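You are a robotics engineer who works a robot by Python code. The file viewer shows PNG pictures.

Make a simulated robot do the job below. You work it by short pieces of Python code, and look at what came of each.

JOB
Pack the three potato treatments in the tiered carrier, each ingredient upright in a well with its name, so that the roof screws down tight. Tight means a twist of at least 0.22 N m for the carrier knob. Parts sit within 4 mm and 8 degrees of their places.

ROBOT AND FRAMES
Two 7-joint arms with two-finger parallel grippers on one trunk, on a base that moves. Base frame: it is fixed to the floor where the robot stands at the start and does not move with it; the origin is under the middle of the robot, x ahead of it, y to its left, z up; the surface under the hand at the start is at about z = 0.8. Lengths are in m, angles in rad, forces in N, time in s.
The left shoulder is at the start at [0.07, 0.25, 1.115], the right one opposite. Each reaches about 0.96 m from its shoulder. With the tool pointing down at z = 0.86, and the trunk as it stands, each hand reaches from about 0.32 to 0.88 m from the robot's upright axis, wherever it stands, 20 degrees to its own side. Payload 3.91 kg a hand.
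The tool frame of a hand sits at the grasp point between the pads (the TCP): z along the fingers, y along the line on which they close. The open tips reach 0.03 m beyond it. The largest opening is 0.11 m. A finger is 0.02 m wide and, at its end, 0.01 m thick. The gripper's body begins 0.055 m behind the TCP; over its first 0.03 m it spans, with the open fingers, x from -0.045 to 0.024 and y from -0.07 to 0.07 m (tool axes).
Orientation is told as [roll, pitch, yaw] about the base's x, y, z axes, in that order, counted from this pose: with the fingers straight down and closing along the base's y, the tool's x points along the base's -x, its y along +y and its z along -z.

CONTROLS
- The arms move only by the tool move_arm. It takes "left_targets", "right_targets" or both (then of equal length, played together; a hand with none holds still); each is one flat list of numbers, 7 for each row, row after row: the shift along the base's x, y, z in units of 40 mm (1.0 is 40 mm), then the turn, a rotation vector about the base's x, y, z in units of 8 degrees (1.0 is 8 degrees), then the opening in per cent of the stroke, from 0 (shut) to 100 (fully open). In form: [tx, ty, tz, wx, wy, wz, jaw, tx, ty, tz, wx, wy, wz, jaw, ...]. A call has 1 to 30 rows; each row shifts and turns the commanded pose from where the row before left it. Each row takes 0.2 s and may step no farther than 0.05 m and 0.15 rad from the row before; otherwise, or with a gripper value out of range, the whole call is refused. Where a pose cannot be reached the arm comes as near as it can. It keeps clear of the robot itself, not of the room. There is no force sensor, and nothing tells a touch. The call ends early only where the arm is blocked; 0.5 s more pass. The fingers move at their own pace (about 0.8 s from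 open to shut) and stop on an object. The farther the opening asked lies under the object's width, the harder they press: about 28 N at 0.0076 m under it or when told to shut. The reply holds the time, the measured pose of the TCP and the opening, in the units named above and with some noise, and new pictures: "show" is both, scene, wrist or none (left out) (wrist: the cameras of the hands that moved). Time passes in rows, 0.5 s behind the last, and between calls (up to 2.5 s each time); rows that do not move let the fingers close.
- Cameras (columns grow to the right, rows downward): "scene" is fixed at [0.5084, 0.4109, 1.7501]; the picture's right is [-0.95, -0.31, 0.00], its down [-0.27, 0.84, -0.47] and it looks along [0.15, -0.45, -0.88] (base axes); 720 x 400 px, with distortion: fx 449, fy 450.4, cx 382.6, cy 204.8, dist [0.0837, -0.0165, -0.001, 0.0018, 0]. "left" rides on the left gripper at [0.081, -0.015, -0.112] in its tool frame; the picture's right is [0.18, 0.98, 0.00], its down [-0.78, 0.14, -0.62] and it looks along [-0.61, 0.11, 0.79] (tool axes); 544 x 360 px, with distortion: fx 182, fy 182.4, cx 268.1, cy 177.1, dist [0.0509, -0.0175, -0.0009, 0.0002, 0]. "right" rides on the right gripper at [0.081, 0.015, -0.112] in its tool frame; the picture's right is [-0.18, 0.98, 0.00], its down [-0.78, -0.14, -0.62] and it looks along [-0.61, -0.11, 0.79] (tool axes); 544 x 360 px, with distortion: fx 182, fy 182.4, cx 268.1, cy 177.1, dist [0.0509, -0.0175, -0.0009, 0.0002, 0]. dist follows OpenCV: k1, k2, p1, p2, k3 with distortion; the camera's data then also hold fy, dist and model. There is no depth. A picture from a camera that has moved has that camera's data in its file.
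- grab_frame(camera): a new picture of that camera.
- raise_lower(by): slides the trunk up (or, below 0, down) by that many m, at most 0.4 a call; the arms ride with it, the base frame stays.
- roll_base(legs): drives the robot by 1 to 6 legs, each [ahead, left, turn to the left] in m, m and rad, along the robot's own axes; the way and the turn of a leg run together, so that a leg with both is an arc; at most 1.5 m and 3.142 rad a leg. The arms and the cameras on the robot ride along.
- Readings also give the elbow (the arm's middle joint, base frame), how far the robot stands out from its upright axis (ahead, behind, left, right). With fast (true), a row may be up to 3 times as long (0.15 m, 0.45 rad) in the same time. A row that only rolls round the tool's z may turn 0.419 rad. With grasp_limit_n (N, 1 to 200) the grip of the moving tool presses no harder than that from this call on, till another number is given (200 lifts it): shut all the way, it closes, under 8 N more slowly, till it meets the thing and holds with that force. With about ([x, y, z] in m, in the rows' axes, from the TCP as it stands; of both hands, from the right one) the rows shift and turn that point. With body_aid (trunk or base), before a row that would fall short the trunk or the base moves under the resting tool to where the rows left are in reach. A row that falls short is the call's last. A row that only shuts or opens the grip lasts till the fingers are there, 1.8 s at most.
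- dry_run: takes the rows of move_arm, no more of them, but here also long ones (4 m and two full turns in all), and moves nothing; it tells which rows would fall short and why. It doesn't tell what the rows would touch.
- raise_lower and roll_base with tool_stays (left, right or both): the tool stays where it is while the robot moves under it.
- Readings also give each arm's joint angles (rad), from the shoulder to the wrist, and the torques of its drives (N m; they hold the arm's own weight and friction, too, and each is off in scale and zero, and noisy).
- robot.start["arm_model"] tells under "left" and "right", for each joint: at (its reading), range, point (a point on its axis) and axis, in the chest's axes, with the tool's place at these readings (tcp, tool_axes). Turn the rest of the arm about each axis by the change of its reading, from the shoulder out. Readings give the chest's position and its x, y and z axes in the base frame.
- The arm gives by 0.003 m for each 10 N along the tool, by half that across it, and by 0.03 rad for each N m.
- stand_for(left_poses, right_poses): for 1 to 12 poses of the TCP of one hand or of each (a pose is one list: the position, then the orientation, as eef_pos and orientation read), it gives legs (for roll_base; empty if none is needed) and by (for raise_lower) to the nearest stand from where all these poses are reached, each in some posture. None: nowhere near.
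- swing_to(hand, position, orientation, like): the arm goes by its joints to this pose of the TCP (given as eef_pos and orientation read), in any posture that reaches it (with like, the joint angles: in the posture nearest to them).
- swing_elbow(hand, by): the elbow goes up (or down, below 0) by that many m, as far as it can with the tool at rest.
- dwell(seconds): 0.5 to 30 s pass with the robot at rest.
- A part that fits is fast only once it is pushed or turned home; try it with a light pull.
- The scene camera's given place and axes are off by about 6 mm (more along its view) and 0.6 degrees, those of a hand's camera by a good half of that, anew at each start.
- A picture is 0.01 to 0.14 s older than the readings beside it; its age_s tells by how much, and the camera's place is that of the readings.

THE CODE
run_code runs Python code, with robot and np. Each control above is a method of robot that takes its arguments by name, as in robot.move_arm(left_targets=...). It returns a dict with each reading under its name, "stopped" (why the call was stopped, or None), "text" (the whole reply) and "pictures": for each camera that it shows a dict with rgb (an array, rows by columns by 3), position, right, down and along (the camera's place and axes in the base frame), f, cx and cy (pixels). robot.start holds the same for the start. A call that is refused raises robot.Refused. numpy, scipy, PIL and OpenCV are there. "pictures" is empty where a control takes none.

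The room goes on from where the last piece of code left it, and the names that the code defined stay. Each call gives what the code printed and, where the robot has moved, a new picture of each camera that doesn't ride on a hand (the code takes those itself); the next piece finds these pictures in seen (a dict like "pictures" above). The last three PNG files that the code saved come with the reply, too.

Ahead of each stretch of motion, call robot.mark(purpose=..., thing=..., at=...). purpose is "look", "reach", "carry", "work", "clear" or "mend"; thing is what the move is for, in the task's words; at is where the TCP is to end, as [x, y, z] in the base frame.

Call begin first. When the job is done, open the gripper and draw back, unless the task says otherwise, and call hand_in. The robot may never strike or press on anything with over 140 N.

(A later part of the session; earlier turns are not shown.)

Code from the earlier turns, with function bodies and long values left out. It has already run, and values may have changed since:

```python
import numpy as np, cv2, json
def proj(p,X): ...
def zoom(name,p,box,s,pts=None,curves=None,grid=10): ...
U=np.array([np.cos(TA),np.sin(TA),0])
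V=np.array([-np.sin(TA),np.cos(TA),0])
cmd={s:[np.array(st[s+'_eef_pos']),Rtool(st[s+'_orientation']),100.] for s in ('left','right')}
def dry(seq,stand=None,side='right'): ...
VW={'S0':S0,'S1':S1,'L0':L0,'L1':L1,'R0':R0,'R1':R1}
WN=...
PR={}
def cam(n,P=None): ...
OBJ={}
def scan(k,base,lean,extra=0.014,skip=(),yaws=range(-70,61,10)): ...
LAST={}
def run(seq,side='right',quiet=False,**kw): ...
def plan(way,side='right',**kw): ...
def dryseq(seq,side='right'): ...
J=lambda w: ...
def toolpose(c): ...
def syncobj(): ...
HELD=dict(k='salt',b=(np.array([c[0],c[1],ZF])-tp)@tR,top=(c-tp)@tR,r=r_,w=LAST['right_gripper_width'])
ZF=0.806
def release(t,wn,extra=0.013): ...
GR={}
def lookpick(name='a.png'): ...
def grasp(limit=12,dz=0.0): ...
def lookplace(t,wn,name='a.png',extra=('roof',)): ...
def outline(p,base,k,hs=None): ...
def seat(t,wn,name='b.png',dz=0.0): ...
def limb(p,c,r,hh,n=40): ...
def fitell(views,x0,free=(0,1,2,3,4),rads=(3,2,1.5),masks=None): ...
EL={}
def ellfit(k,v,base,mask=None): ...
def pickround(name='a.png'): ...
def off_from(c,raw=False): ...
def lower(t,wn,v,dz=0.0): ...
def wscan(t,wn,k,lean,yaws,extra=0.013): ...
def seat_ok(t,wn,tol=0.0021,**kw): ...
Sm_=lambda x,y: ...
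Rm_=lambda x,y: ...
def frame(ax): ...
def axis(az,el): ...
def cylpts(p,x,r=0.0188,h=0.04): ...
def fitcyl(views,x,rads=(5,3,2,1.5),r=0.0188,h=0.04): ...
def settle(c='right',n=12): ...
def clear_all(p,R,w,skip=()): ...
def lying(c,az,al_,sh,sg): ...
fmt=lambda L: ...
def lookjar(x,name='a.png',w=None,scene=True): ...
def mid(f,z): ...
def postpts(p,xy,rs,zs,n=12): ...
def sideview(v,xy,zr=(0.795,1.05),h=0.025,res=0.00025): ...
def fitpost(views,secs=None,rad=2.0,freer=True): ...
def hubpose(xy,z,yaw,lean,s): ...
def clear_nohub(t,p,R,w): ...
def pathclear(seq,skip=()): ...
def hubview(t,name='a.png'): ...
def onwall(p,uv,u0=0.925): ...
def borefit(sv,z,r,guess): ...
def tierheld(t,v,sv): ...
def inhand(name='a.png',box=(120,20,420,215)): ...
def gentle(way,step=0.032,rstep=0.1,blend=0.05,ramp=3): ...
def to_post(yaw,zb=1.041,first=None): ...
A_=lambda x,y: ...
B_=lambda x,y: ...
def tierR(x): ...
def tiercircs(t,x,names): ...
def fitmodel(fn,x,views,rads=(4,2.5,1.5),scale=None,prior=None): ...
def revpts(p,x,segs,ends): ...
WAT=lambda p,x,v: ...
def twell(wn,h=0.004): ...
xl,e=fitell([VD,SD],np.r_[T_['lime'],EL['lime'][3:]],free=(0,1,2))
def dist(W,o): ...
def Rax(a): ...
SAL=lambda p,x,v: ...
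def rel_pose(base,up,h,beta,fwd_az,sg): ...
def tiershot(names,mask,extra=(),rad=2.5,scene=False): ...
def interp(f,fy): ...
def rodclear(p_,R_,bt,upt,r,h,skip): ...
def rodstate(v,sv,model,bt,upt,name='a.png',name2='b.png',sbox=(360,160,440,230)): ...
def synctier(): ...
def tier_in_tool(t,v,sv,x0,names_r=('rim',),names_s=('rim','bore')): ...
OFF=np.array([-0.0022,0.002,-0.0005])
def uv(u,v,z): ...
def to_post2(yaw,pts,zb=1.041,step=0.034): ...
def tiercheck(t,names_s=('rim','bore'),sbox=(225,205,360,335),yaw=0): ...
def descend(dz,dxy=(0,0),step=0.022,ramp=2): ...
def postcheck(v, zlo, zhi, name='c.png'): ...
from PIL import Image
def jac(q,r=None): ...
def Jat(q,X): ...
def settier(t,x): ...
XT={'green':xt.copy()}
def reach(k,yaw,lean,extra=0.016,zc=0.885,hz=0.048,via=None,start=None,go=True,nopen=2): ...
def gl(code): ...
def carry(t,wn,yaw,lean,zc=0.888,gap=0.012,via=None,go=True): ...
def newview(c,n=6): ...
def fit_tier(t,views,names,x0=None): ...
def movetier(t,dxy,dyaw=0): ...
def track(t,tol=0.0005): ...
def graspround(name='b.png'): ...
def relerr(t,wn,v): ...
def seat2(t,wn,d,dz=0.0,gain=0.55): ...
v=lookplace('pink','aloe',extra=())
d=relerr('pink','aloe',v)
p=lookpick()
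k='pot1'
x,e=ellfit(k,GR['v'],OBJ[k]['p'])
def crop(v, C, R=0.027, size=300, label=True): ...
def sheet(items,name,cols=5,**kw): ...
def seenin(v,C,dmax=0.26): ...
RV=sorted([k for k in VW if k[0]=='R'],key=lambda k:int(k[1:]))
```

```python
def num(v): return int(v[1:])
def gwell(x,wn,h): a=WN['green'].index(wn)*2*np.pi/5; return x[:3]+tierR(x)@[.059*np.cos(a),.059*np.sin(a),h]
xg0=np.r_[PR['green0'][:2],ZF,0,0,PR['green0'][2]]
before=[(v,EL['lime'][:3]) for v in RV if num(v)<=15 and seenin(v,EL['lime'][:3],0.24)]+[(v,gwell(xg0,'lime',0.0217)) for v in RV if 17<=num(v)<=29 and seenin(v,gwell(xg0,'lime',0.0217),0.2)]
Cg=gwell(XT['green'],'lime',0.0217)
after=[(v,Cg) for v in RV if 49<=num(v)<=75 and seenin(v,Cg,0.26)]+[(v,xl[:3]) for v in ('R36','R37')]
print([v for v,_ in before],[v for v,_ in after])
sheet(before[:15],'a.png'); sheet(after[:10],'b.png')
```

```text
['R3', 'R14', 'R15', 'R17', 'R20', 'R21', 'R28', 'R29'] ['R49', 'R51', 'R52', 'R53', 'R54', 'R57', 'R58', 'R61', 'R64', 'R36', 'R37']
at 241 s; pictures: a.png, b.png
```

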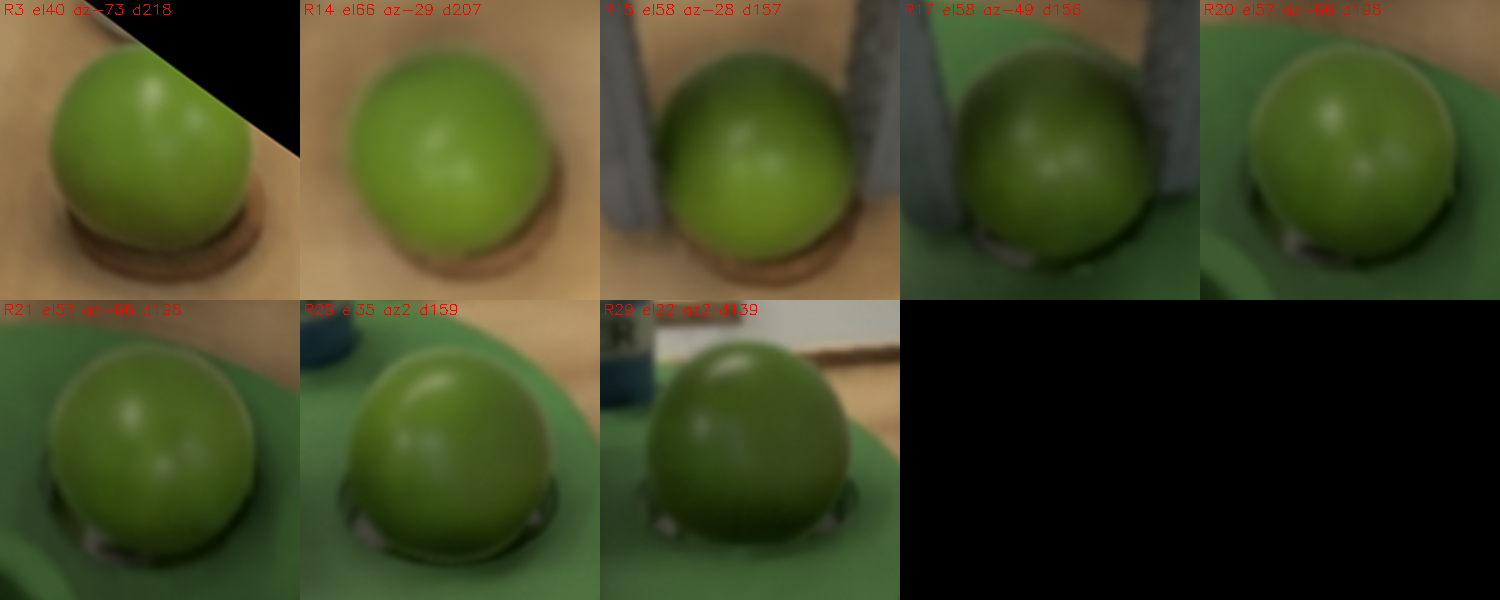

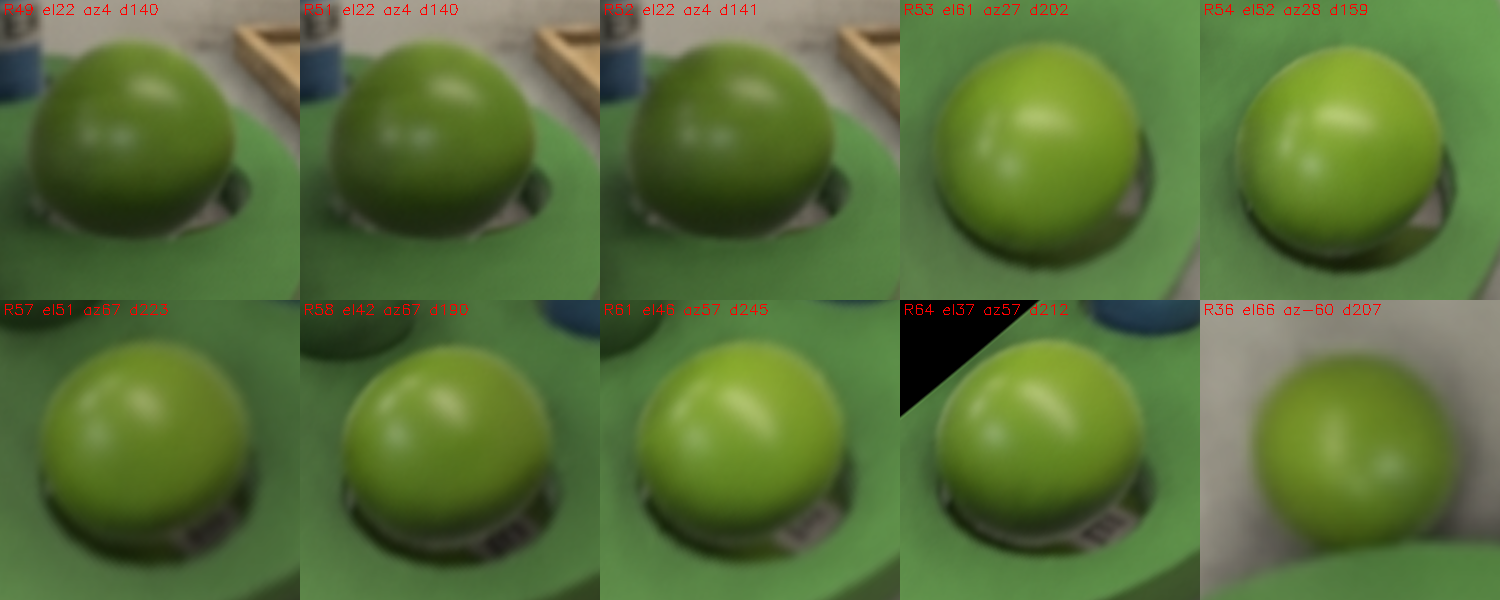

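```python
before=[(v,EL['pot3'][:3]) for v in RV if num(v)<=11 and seenin(v,EL['pot3'][:3],0.24)]+[(v,gwell(xg0,'potato',0.025)) for v in RV if 13<=num(v)<=29 and seenin(v,gwell(xg0,'potato',0.025),0.2)]
Cg=gwell(XT['green'],'potato',0.025)
after=[(v,Cg) for v in RV if 51<=num(v)<=75 and seenin(v,Cg,0.3)]
print([v for v,_ in before],[v for v,_ in after])
sheet(before[:15],'a.png',R=0.03); sheet(after[:10],'b.png',R=0.03)
```

```text
['R2', 'R3', 'R6', 'R7', 'R10', 'R11', 'R13', 'R16', 'R17', 'R28', 'R29'] ['R51', 'R52', 'R57']
at 241 s; pictures: a.png, b.png
```

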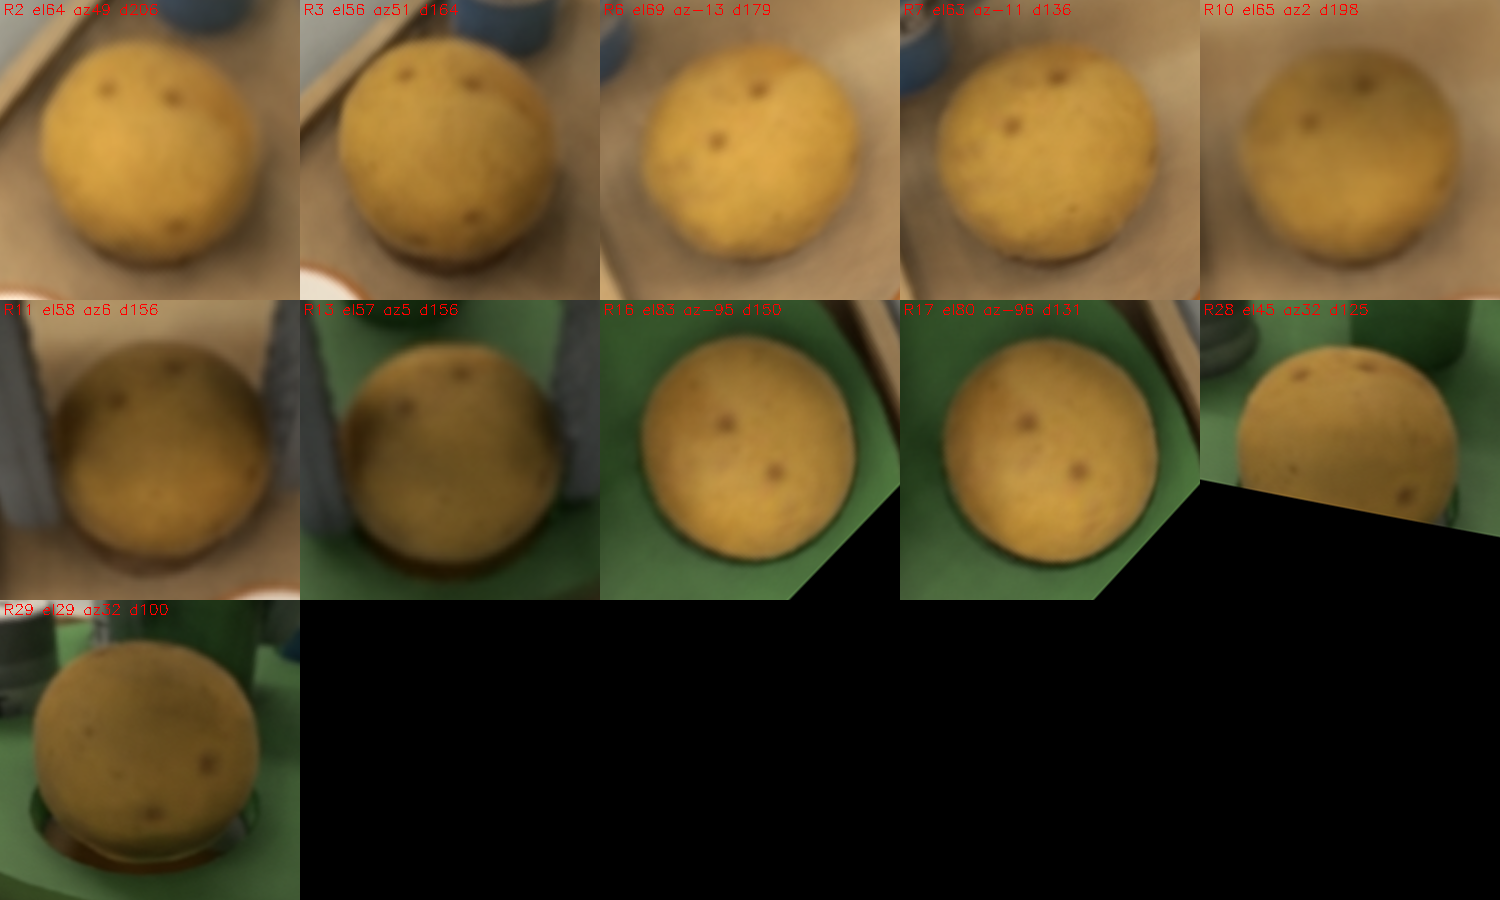

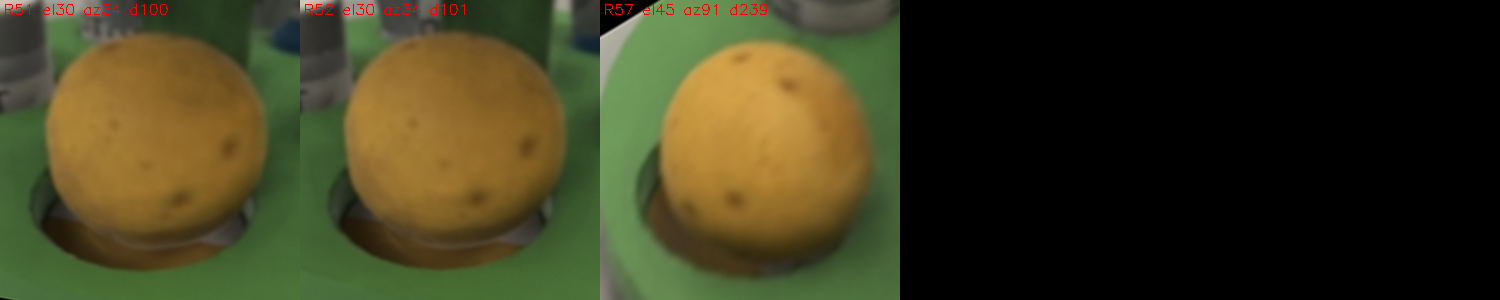

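```python
x0=XT['green'].copy()
nm2={'R52':['rim','potato'],'R57':['rim','potato','lime','top_water:water'],'R53':['rim','lime'],'S62':['rim','bore','top_jarB:sugar','top_salt:salt','top_water:water'],'S69':['rim','top_jarB:sugar','top_salt:salt','top_water:water']}
for vs in (['S62'],['S69'],['R52'],['R57']):
    x,e=fitmodel(lambda p,x,v_:tiercircs('green',x,nm2[v_]),x0,vs,rads=(3,2,1.5),prior=(x0,np.array([.002,.002,.002 if vs[0][0]=='R' else 0.0002,.004,.004,.03])))
    out=[]
    for k,wn,hc in (('pot3','potato',.025),('lime','lime',.0217)):
        c0=gwell(x,wn,hc); y,e2=fitell(vs,np.r_[c0,EL[k][3:]],free=(0,1),rads=(4,2.5,1.5) if vs[0][0]=='R' else (2.5,1.5)); out.append((k,np.round((y[:2]-c0[:2])*1000,1).tolist(),round(e2,2)))
    print(vs,np.round((x[:3]-x0[:3])*1000,1),np.round(np.degrees(x[3:]-x0[3:]),1),e,out)
    if vs[0]=='S62':
        ps=cam('S62'); zoom('a.png',ps,(260,260,360,360),10,curves=[proj(ps,tiercircs('green',x,['rim','potato','lime','top_jarB:sugar','top_salt:salt','top_water:water'])[0])])
```

```text
['S62'] [ 0.1  0.4 -0. ] [-0.7  0.1 -0. ] 0.19 [('pot3', [3.0, -0.2], np.float64(0.29)), ('lime', [-1.1, 2.7], np.float64(0.36))]
['S69'] [ 0.   0.5 -0. ] [-0.6  0.   0. ] 0.19 [('pot3', [3.0, -0.3], np.float64(0.28)), ('lime', [-1.3, 1.5], np.float64(0.61))]
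['R52'] [-0.   1.8  1.6] [ 0.3 -0.3 -0. ] 0.28 [('pot3', [0.2, 0.7], np.float64(0.52)), ('lime', [-3.8, 1.1], np.float64(0.34))]
['R57'] [ 0.2  0.9 -0.3] [0.1 0.2 0.9] 0.27 [('pot3', [2.0, 0.1], np.float64(0.37)), ('lime', [-0.5, 1.2], np.float64(0.4))]
at 241 s; pictures: a.png
```

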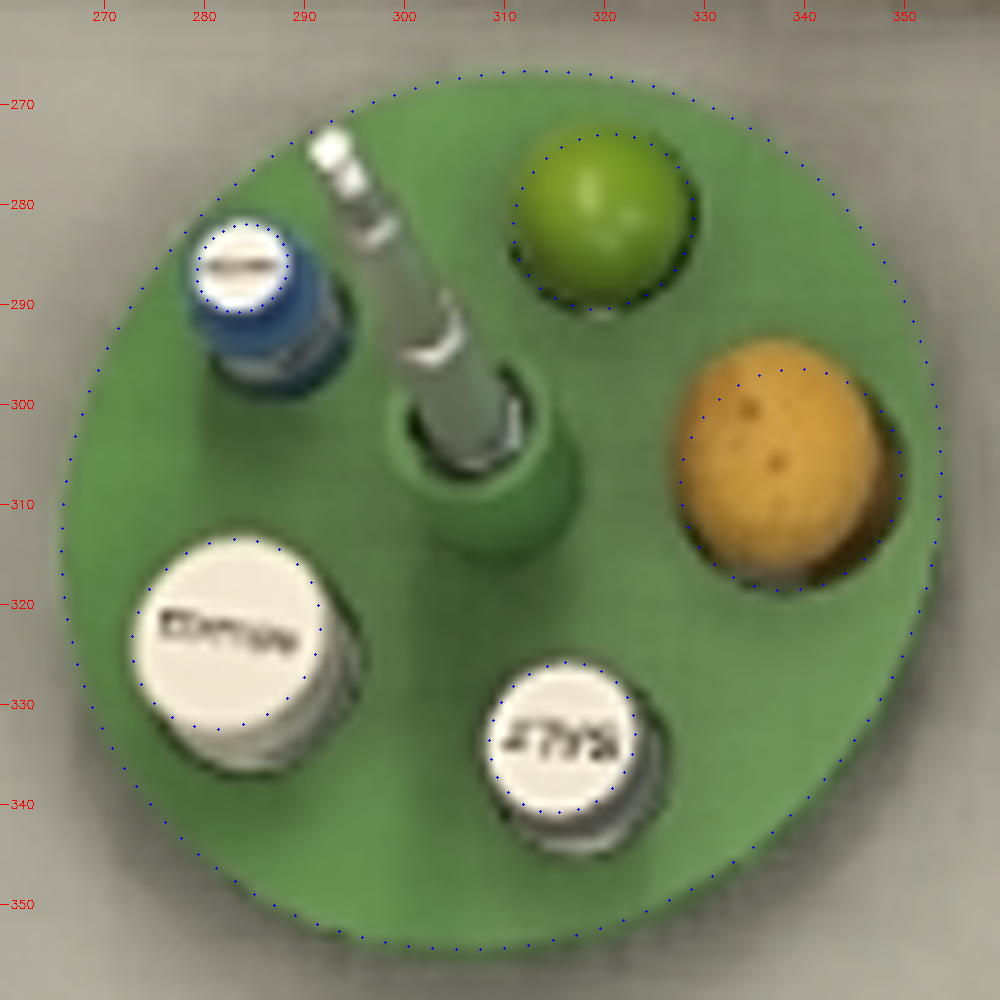

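```python
print(xl)
k='pot1'; x,e=ellfit(k,GR['v'],OBJ[k]['p']); OBJ[k]['p'][:2]+=0.6*(x[:2]-OBJ[k]['p'][:2])
graspround()
carry('pink','potato',-50,15,zc=0.868,gap=0.01)
v=lookplace('pink','potato',extra=()); d=relerr('pink','potato',v)
```

```text
[ 0.6812 -0.1796  0.8178  0.0179  0.019 ]
t 243.7 rows 5 pos [ 0.905  -0.0554  0.8491] err mm [-2.6  1.9  1.6] rot mrad [ 3. -6. -1.] w 0.0418 q [1.632, 0.541, -2.019, 0.831, -1.426, 1.094, -2.402]
median px 0.352
median px 0.424
R103 ['jarA'] bottom in tool [ 0.0061 -0.0009  0.043 ] planned [0.0054 0.     0.0421]
outline fit b [0.0062 0.0004 0.043 ] 0.53
15 every row is in reach hand ('tier_p', 22) load [106, 102, 83, 74, 78, 94, 118, 147, 115, 82, 57, 39, 33, 22, 10]
t 247.8 rows 15 pos [ 0.5815 -0.3785  0.8734] err mm [-1.6  4.   1.2] rot mrad [-4.  1.  4.] w 0.0418 q [1.986, 1.717, -2.087, 2.044, -1.939, 1.506, -1.559]
median px 0.378
median px 0.415
R104 [ 0.0004 -0.0006  0.0002 -0.0008 -0.0007  0.0001] off [-0.0019  0.0026  0.0001] bottom - well [0.0008 0.0014 0.0114]
tier-map [ 0.  -0.1  1. ] -1.42 0.2 bottom-well [-0.7  1.1 10.5]
at 248 s; pictures: scene, b.png, a.png
```

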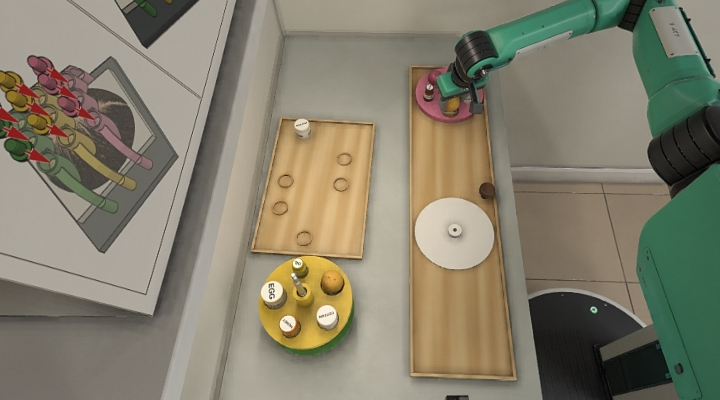

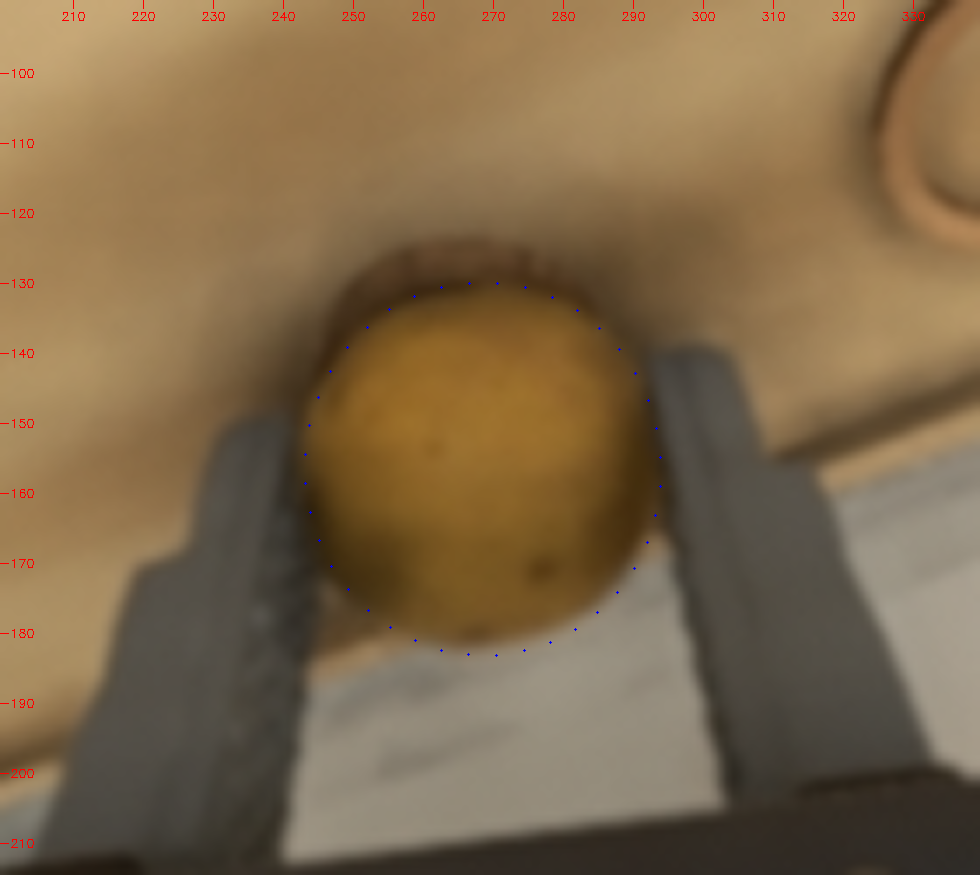

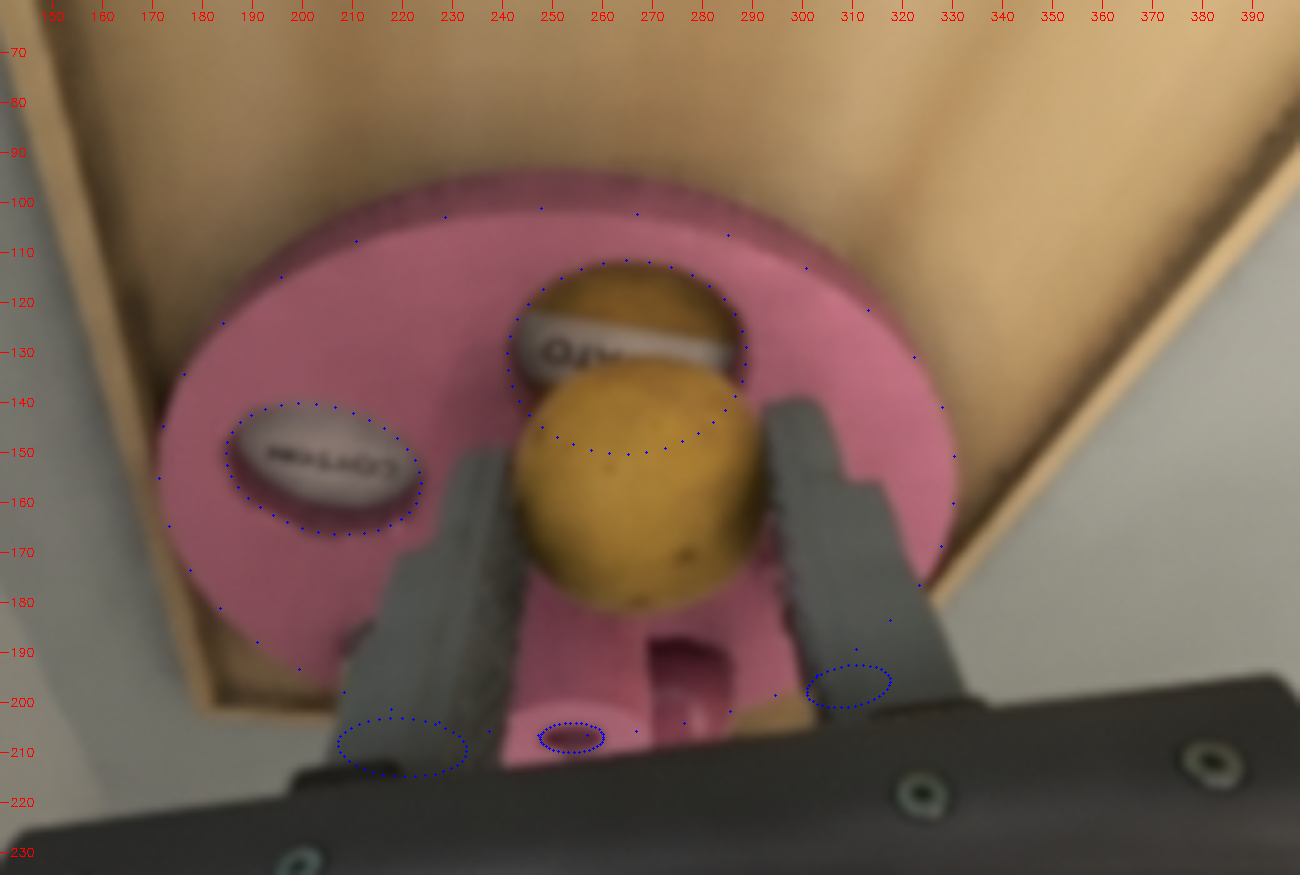

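```python
movetier('pink',np.zeros(2),np.radians(-0.8))
seat2('pink','potato',np.array([-0.0002,0.0012,0.0108]),gain=0.6); release('pink','potato')
print(scan('jarA',OBJ['jarA']['p'],14,0.016)); _=wscan('pink','white','jarA',14,range(-30,31,10))
reach('jarA',-12,14); p=lookpick()
```

```text
t 248.9 rows 3 pos [ 0.5821 -0.3806  0.8537] err mm [-1.1  2.6  0.8] rot mrad [-4.  1.  4.] w 0.0418 q [1.95, 1.71, -2.112, 2.032, -1.96, 1.45, -1.546]
median px 0.276
median px 0.323
R105 [ 0.0005  0.0008  0.0007  0.0008 -0.0009  0.0002] off [-0.0018  0.0022 -0.0003] bottom - well [ 0.0003 -0.0007 -0.0088]
tier-map [-0.1  0.1  0.6] -0.88 0.19 bottom-well [-0.5 -1.  -9.3]
-70:23 -60:24 -50:27 -40:32 -30:39 -20:47 -10:56 0:61 10:67 20:69 30:63 40:58 50:51 60:42
-30:12pot1 -20:10pot1 -10:12pot1 0:15pot1 10:15aloe 20:15aloe 30:14aloe
clearance (np.float64(55.0), 'wall') (np.float64(55.0), 'wall')
13 every row is in reach [('pot1', 6), ('pot1', 27), ('pot1', 35), ('brown', 36), ('brown', 47), ('brown', 76), ('tier_p', 108), ('tier_p', 137), ('brown', 170), ('brown', 200), ('brown', 234), ('brown', 263), ('brown', 268)]
t 252.7 rows 13 pos [ 0.9162 -0.1975  0.9035] err mm [-4.7  4.9  1.7] rot mrad [ 3. -3. -4.] w 0.0551 q [1.691, 0.745, -1.953, 0.829, -1.447, 1.206, -2.496]
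median px 0.182
median px 0.144
R106 ['jarA'] [ 0.0001  0.0006  0.0003  0.0006 -0.0002 -0.    ] off [-0.0027  0.0028  0.0003]
jarA seen - map [-0.1  0.1  0. ] 0.018725509085841866 0.21391565266811774
at 253 s; pictures: scene, b.png, a.png
```

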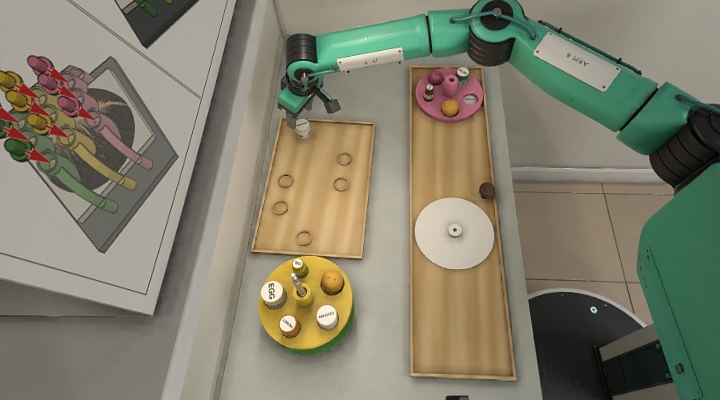

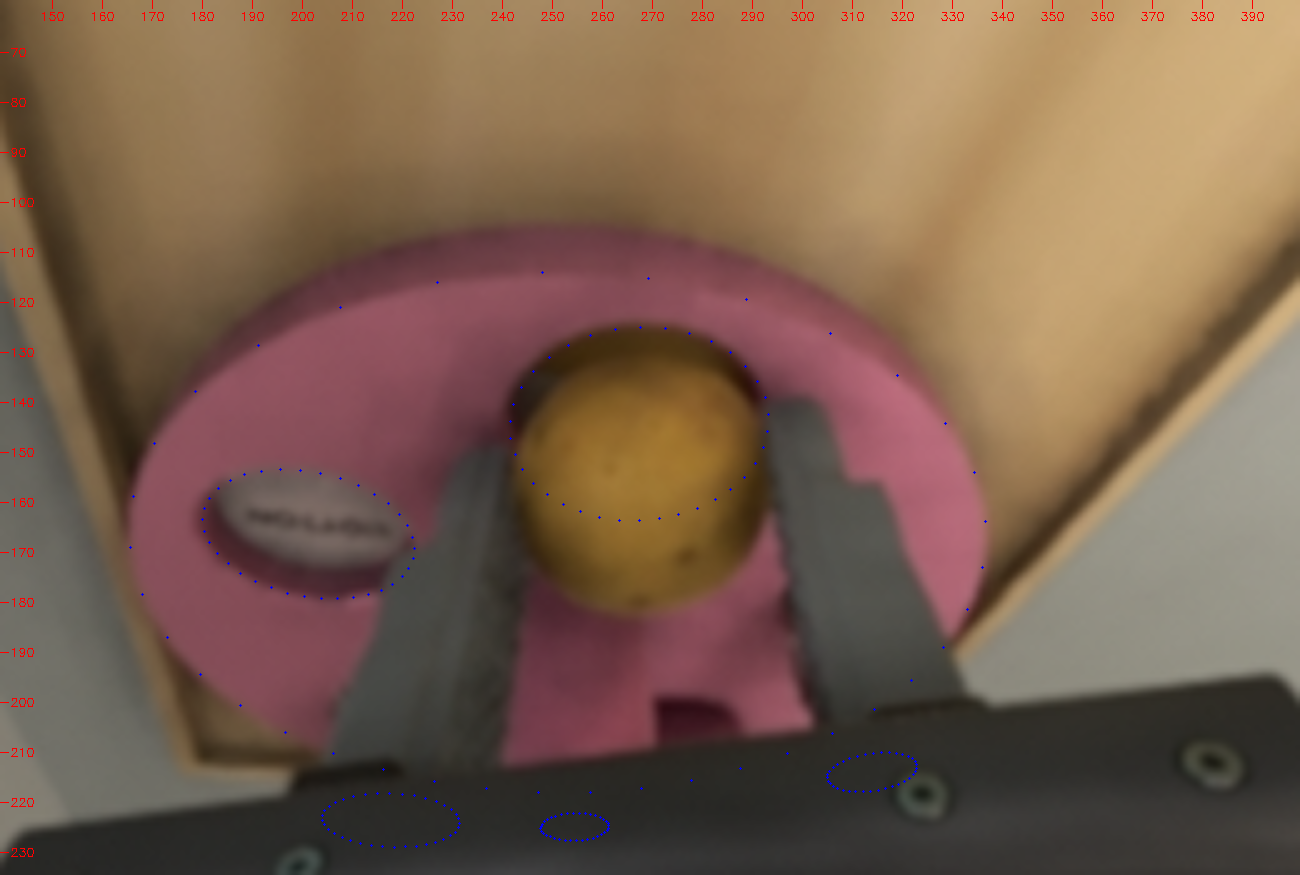

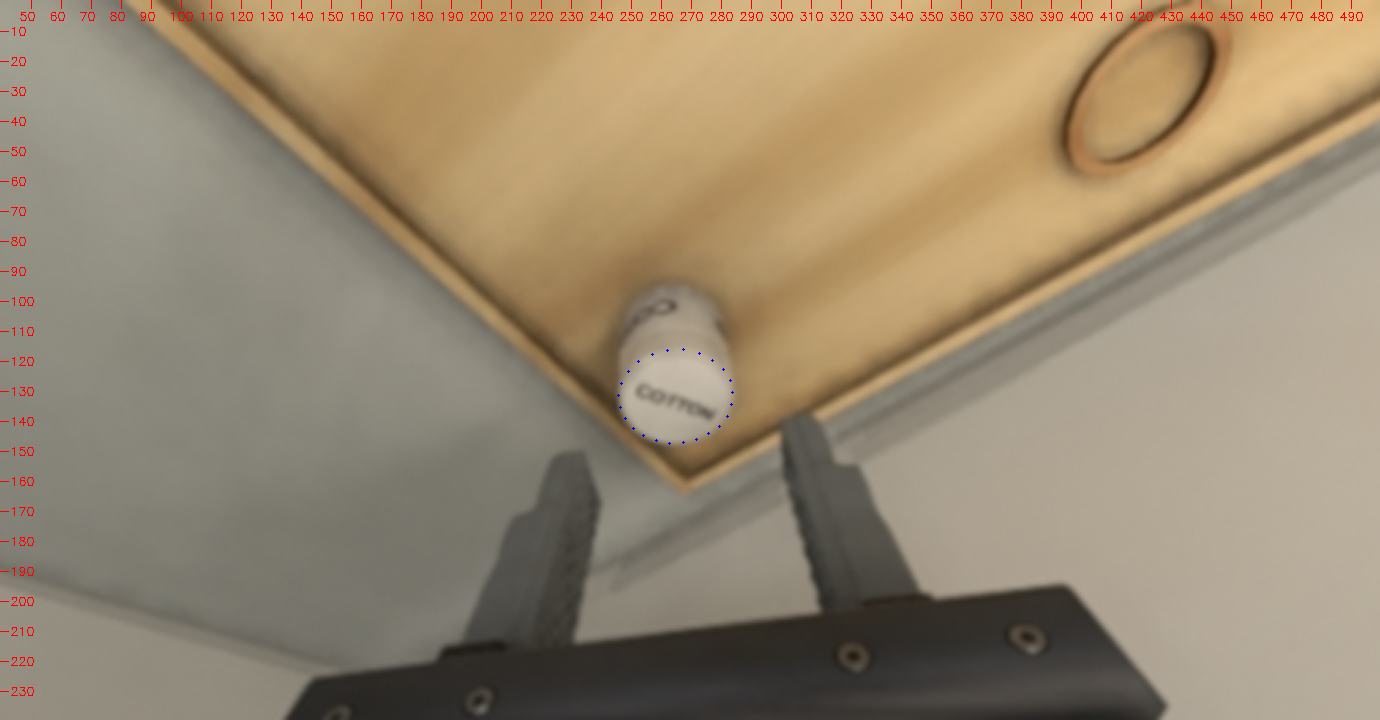

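```python
sv=newview('scene'); x,e=fit_tier('pink',[sv],['rim','bore','white','top_brown:brown','top_aloe:aloe']); print('pink scene-map',np.round((x[:2]-PR['pink'][:2])*1000,1),np.degrees(x[5]-PR['pink'][2]),e)
movetier('pink',np.zeros(2),np.radians(-0.5))
p=grasp()
carry('pink','white',3,14,zc=0.876,gap=0.01)
v=lookplace('pink','white',extra=()); d=relerr('pink','white',v)
```

```text
pink scene-map [-0.  -0.1] 0.9870033712019607 0.18
t 255.1 rows 5 pos [ 0.9174 -0.2006  0.8545] err mm [-3.9  2.5  1.5] rot mrad [-2. -0.  5.] w 0.0369 q [1.609, 0.728, -1.946, 0.791, -1.452, 1.141, -2.51]
median px 0.3
median px 0.3
moved by grip [-1.6  0.5] fit 0.29
R108 [] bottom in tool [0.0067 0.0001 0.048 ] planned [ 0.0063 -0.      0.0472]
15 every row is in reach hand ('aloe', 22) load [293, 294, 261, 222, 183, 148, 112, 82, 46, 19, 14, 9, 14, 24, 10]
t 259.1 rows 15 pos [ 0.5378 -0.4382  0.8773] err mm [-1.4  2.4  0.1] rot mrad [ 1.  2. -4.] w 0.0369 q [2.002, 2.016, -1.988, 2.04, -1.829, 1.401, -2.777]
median px 0.229
median px 0.2
R109 [ 0.     -0.0006 -0.0002 -0.0008 -0.0001  0.    ] off [-0.0017  0.0017 -0.0001] bottom - well [ 0.001  -0.0007  0.0109]
top moved in hand (mm, if level) [0.2 0.4 0. ] fit 0.23 bottom at [ 0.5431 -0.4389  0.8295]
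tier-map [-0.  -0.   0.4] -0.31 0.11 bottom-well [ 1.  -0.9 10.6]
at 259 s; pictures: scene, a.png
```

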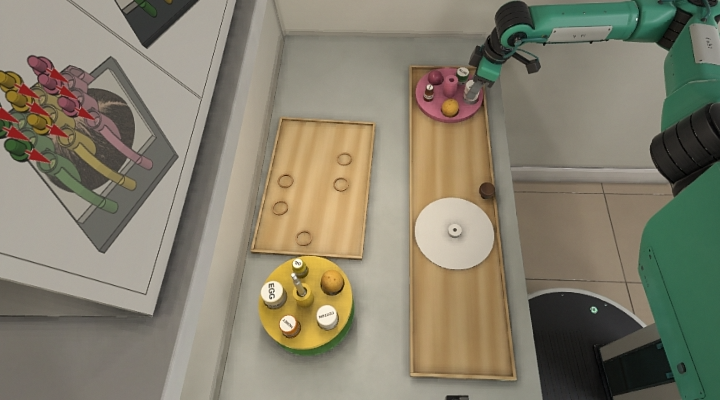

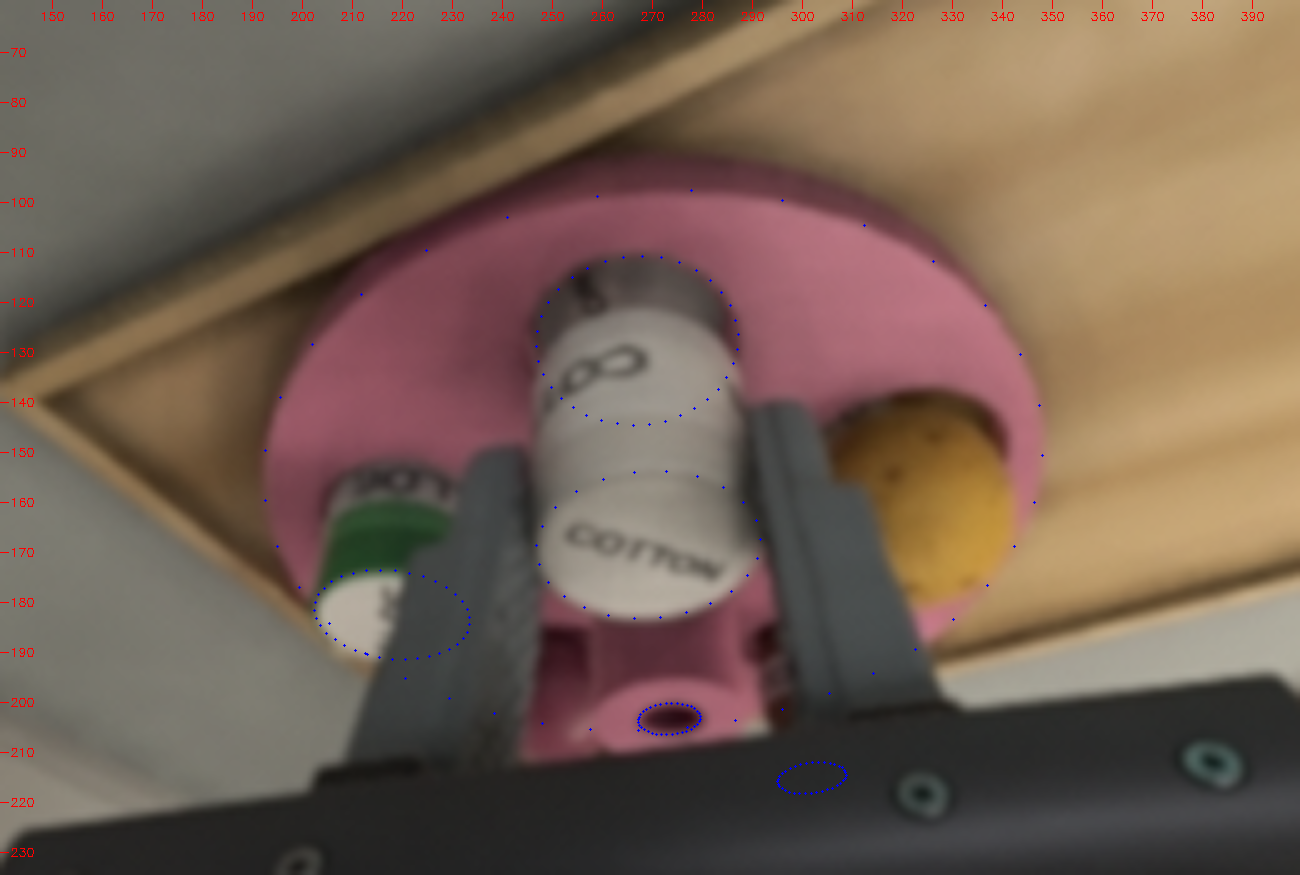

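```python
seat2('pink','white',np.array([0.0011,-0.0006,0.0107]),gain=0.5); release('pink','white')
for y in range(-60,31,10):
    g,Rg=hubpose(PR['pink'][:2],0.853,y,45,0.014)
    print('  ',y,fmt(clear_nohub('pink',g,Rg,0.043)),fmt(clear_nohub('pink',g-0.02*Rg[:,2],Rg,0.043))[:40],dry([(cmd['right'][0]+[0,0,.05],cmd['right'][1]),(g-0.04*Rg[:,2],Rg),(g,Rg)])[:110])
```

```text
t 260.1 rows 3 pos [ 0.5369 -0.4384  0.8591] err mm [-1.8  1.9  1.1] rot mrad [-0.  2. -4.] w 0.0369 q [1.998, 2.019, -2.037, 2.037, -1.854, 1.356, -2.772]
median px 0.24
median px 0.255
R110 [-0.001  -0.0003  0.0004 -0.0003  0.0013 -0.    ] off [-0.0021  0.0021 -0.0001] bottom - well [-0.0004  0.0004 -0.0082]
top moved in hand (mm, if level) [0.4 0.2 0. ] fit 0.25 bottom at [ 0.5417 -0.4378  0.8103]
tier-map [-0.1  0.2  0.6] -0.0 0.15 bottom-well [-0.3  0.2 -8.7]
   -60 [('jarA', 3.1), ('aloe', 6.7), ('brown', 13.1)] [('jarA', 5.9), ('brown', 16.0), ('pot1', 20.8)] every row is in reach
   -50 [('aloe', 5.5), ('jarA', 6.3), ('brown', 15.2)] [('jarA', 7.7), ('brown', 17.6), ('pot1', 17.8)] every row is in reach
   -40 [('aloe', 7.2), ('jarA', 10.6), ('brown', 13.5)] [('jarA', 10.7), ('pot1', 14.3), ('aloe', 16.5)] every row is in reach
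   -30 [('aloe', 9.7), ('pot1', 10.1), ('brown', 11.2)] [('pot1', 11.3), ('aloe', 13.7), ('jarA', 14.4)] every row is in reach
   -20 [('pot1', 6.9), ('aloe', 10.5), ('brown', 11.6)] [('pot1', 9.1), ('aloe', 11.3), ('jarA', 17.3)] every row is in reach
   -10 [('pot1', 5.4), ('aloe', 6.6), ('brown', 14.7)] [('pot1', 7.6), ('aloe', 9.5), ('jarA', 20.8)] every row is in reach
   0 [('aloe', 5.0), ('pot1', 6.4), ('onion', 12.4)] [('pot1', 7.5), ('aloe', 8.2), ('jarA', 22.7)] every row is in reach
   10 [('aloe', 5.6), ('pot1', 6.5), ('onion', 8.9)] [('aloe', 8.4), ('pot1', 9.1), ('jarA', 18.8)] every row is in reach
   20 [('pot1', 5.8), ('onion', 7.5), ('aloe', 8.5)] [('aloe', 10.1), ('pot1', 11.9), ('jarA', 15.8)] right hand would fall short: row 2, 3 (row 2: joint 7 at its end (1 is at the shoulder); short by 0.013 m and 
   30 [('pot1', 4.9), ('onion', 7.3), ('aloe', 12.4)] [('jarA', 12.4), ('aloe', 12.9), ('pot1', 15.0)] right hand would fall short: row 2, 3 (row 2: joint 7 at its end (1 is at the shoulder); short by 0.025 m and
at 261 s; pictures: scene, b.png
```

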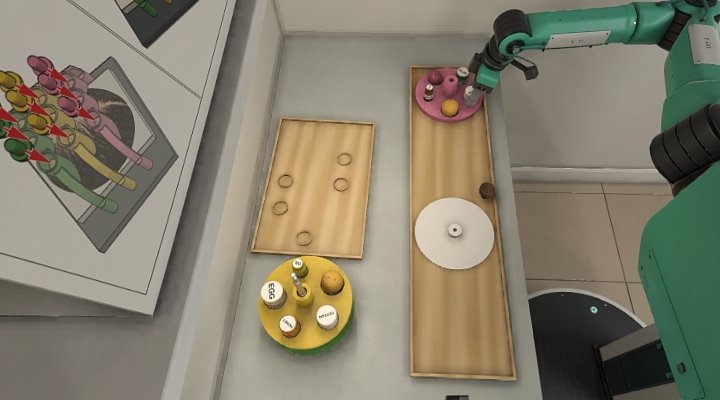

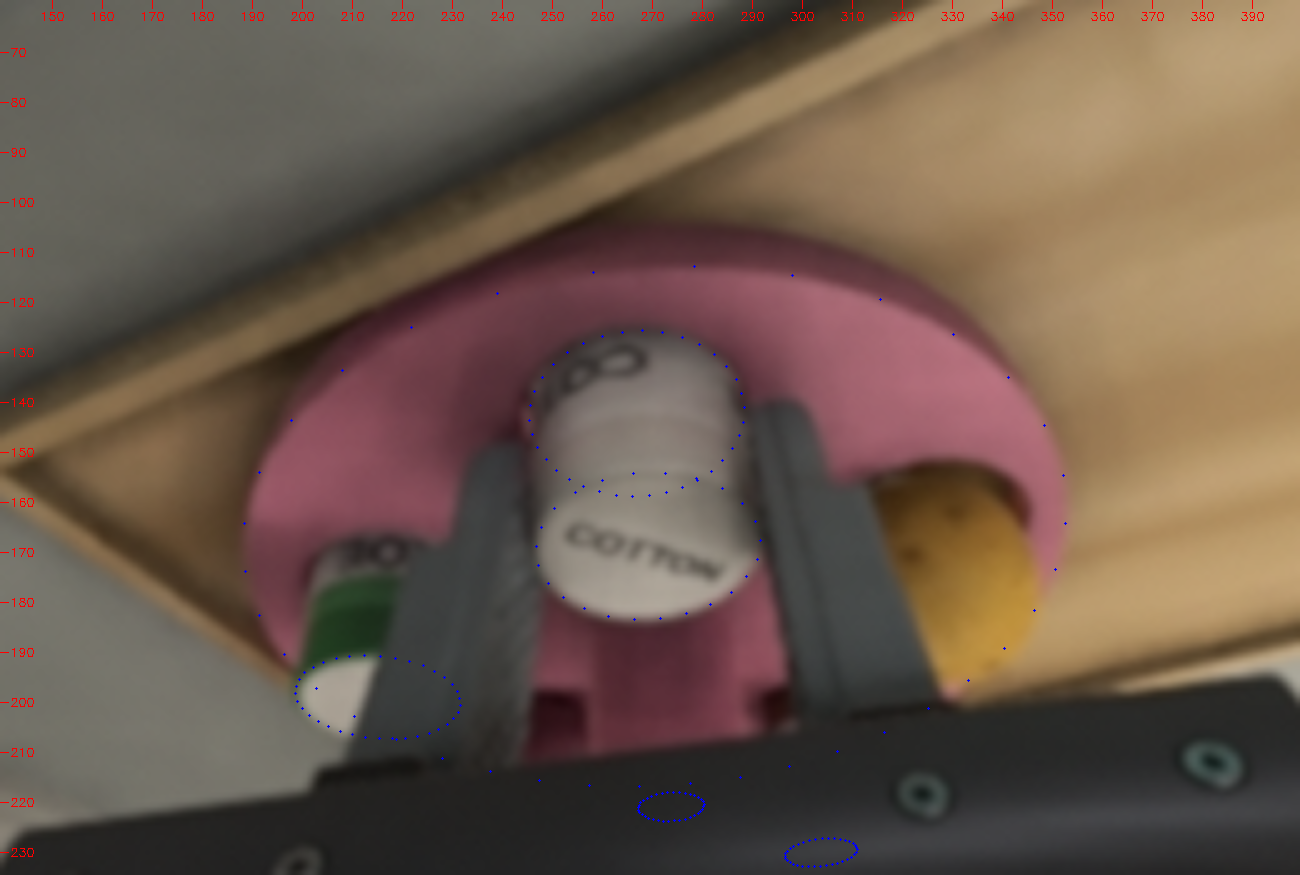

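```python
g,Rg=hubpose(PR['pink'][:2],0.853,-26,45,0.014); p0,Rc0,j0=cmd['right']
pre=g-0.032*Rg[:,2]+[0,0,0.004]-OFF
way=[(p0+[0,0,0.046],Rc0,j0),(pre-0.018*Rg[:,2]+[0,0,0.012],Rg,J(0.044)),(pre,Rg,J(0.044))]
seq=plan(way,blend=0.025); seq=[(p_,R_,j0 if i<3 else J(0.044)) for i,(p_,R_,j) in enumerate(seq)]
d=dryseq(seq); pc=pathclear([(p_+OFF,R_,j) for p_,R_,j in seq]); print(len(seq),d,pc)
assert d.startswith('every') and min(c for _,c in pc)>=3
robot.mark(purpose='reach',thing='pink tier',at=[float(a) for a in g])
run(seq); v,sv=hubview('pink')
x,e=fit_tier('pink',[v],['rim','bore']); print('cam: tier-map',np.round((x[:2]-PR['pink'][:2])*1000,1),e,'raw off',off_from(cam(v),True))
sheet([(v,OBJ[k]['p']+[0,0,0.02]) for k in ('pot1','onion','jarA','aloe','brown')],'b.png',R=0.035)
```

```text
9 every row is in reach [('jarA', 6), ('jarA', 19), ('jarA', 22), ('jarA', 25), ('jarA', 27), ('pot1', 27), ('tier_p', 27), ('tier_p', 18), ('tier_p', 9)]
t 263.0 rows 9 pos [ 0.5736 -0.4253  0.8919] err mm [-0.4  3.5  1.9] rot mrad [-3. -0. -2.] w 0.0438 q [2.098, 2.054, -2.204, 2.251, -2.569, 1.248, -1.958]
cam: tier-map [0.9 0.6] 0.24 raw off [-0.0014  0.0043  0.0015]
at 263 s; pictures: scene, a.png, b.png
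```

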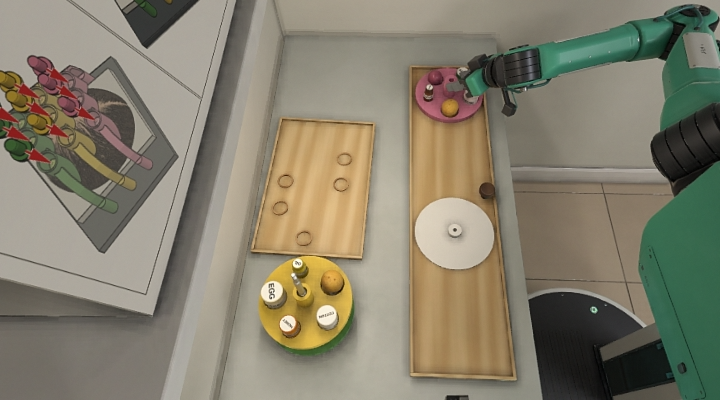

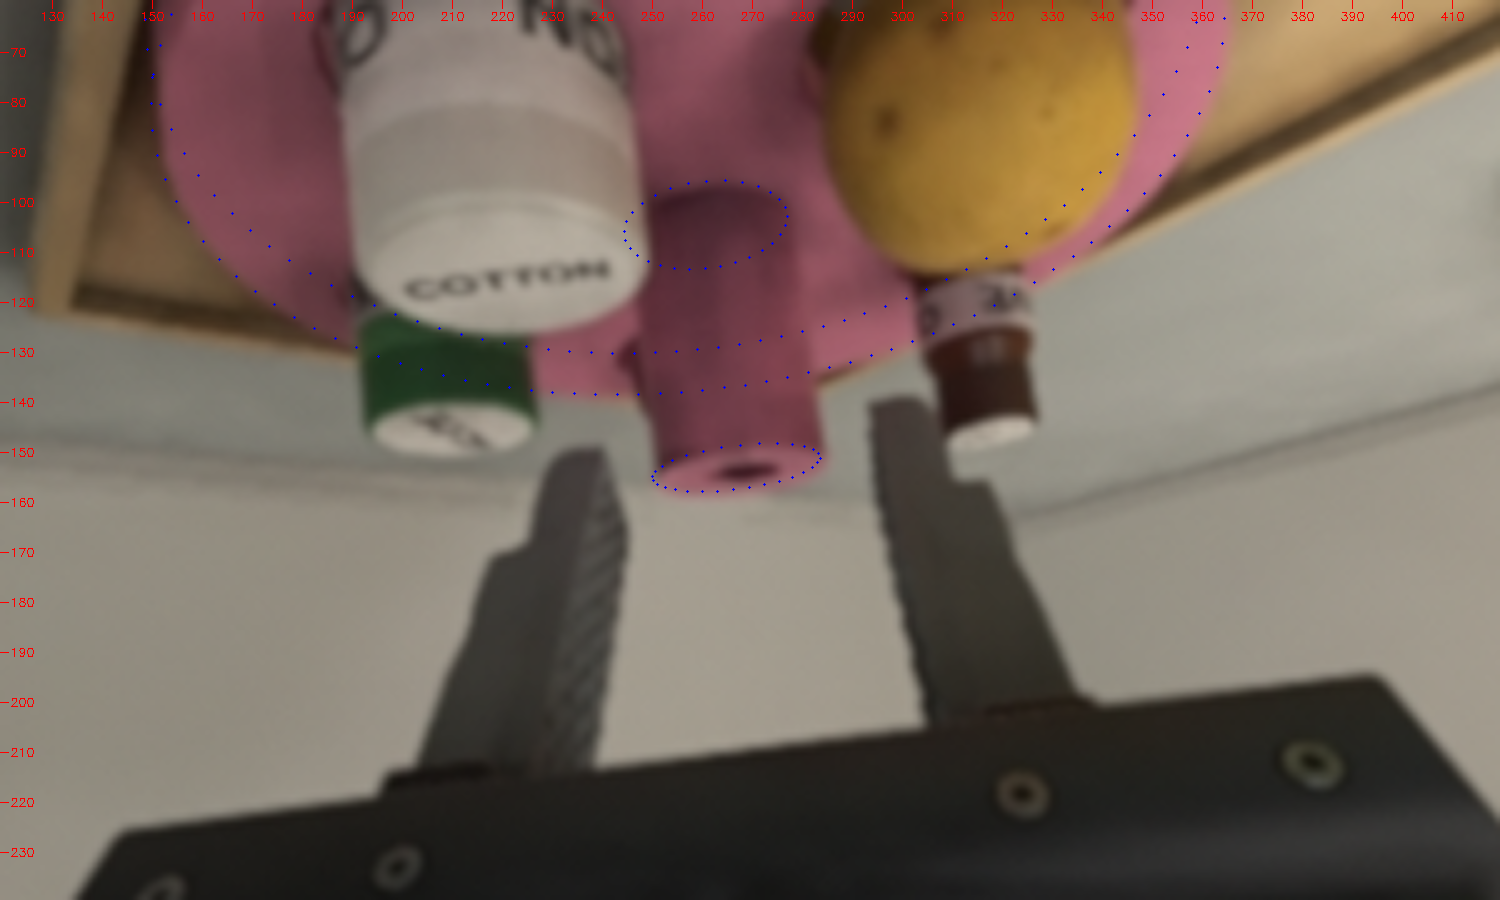

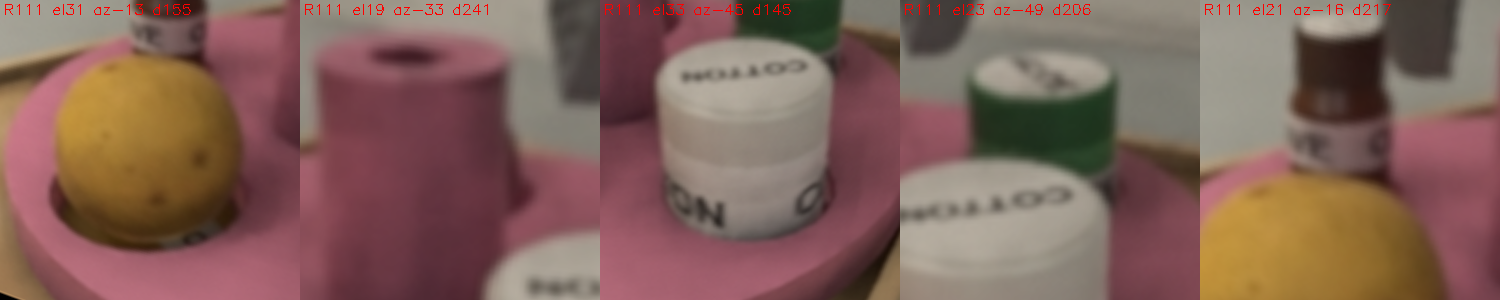

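```python
tg=g+[0.0004,0.0003,0]-np.array([-0.0015,0.0032,0.0014]); p0=cmd['right'][0]; d=tg-p0
run([(p0+d*f,Rg,J(0.044)) for f in (0.35,0.75,1.0)]+[(tg,Rg,0)],grasp_limit_n=200)
v,sv=hubview('pink'); tierheld('pink',v,sv); HELD['wins']=[(175,60,250,150),(295,60,365,150),(240,130,300,195)]
x,b_,n_=tier_in_tool('pink',v,sv,np.r_[PR['pink'][:2],ZF,0,0,PR['pink'][2]])
print(HELD['b'],HELD['w'],'uv',PR['pink'][:2]@U[:2],PR['pink'][:2]@V[:2])
for k in ('roof','knob'): print(k,OBJ[k]['p']@U,OBJ[k]['p']@V)
```

```text
t 264.5 rows 4 pos [ 0.5934 -0.4376  0.8637] err mm [-0.7  2.   2.2] rot mrad [-1.  2.  0.] w 0.0323 q [1.983, 1.972, -2.199, 2.162, -2.59, 1.134, -1.868]
bore [ 0.6007 -0.4404  0.867 ] 0.006753133325049025 0.5286635277315568 bottom in tool [0.0349 0.0003 0.0468]
tier [ 0.6012 -0.4405  0.8077] [ -0.0929   0.2235 105.293 ] 0.21 in tool [0.033  0.0001 0.0464] [-0.7077 -0.0012 -0.7065]
[0.0349 0.     0.0468] 0.0323 uv 0.4489808742096755 -0.5951446981047483
roof 0.45214072322436355 -0.18930635957676104
knob 0.37418328970547143 -0.28950149268135333
at 265 s; pictures: scene, a.png
```

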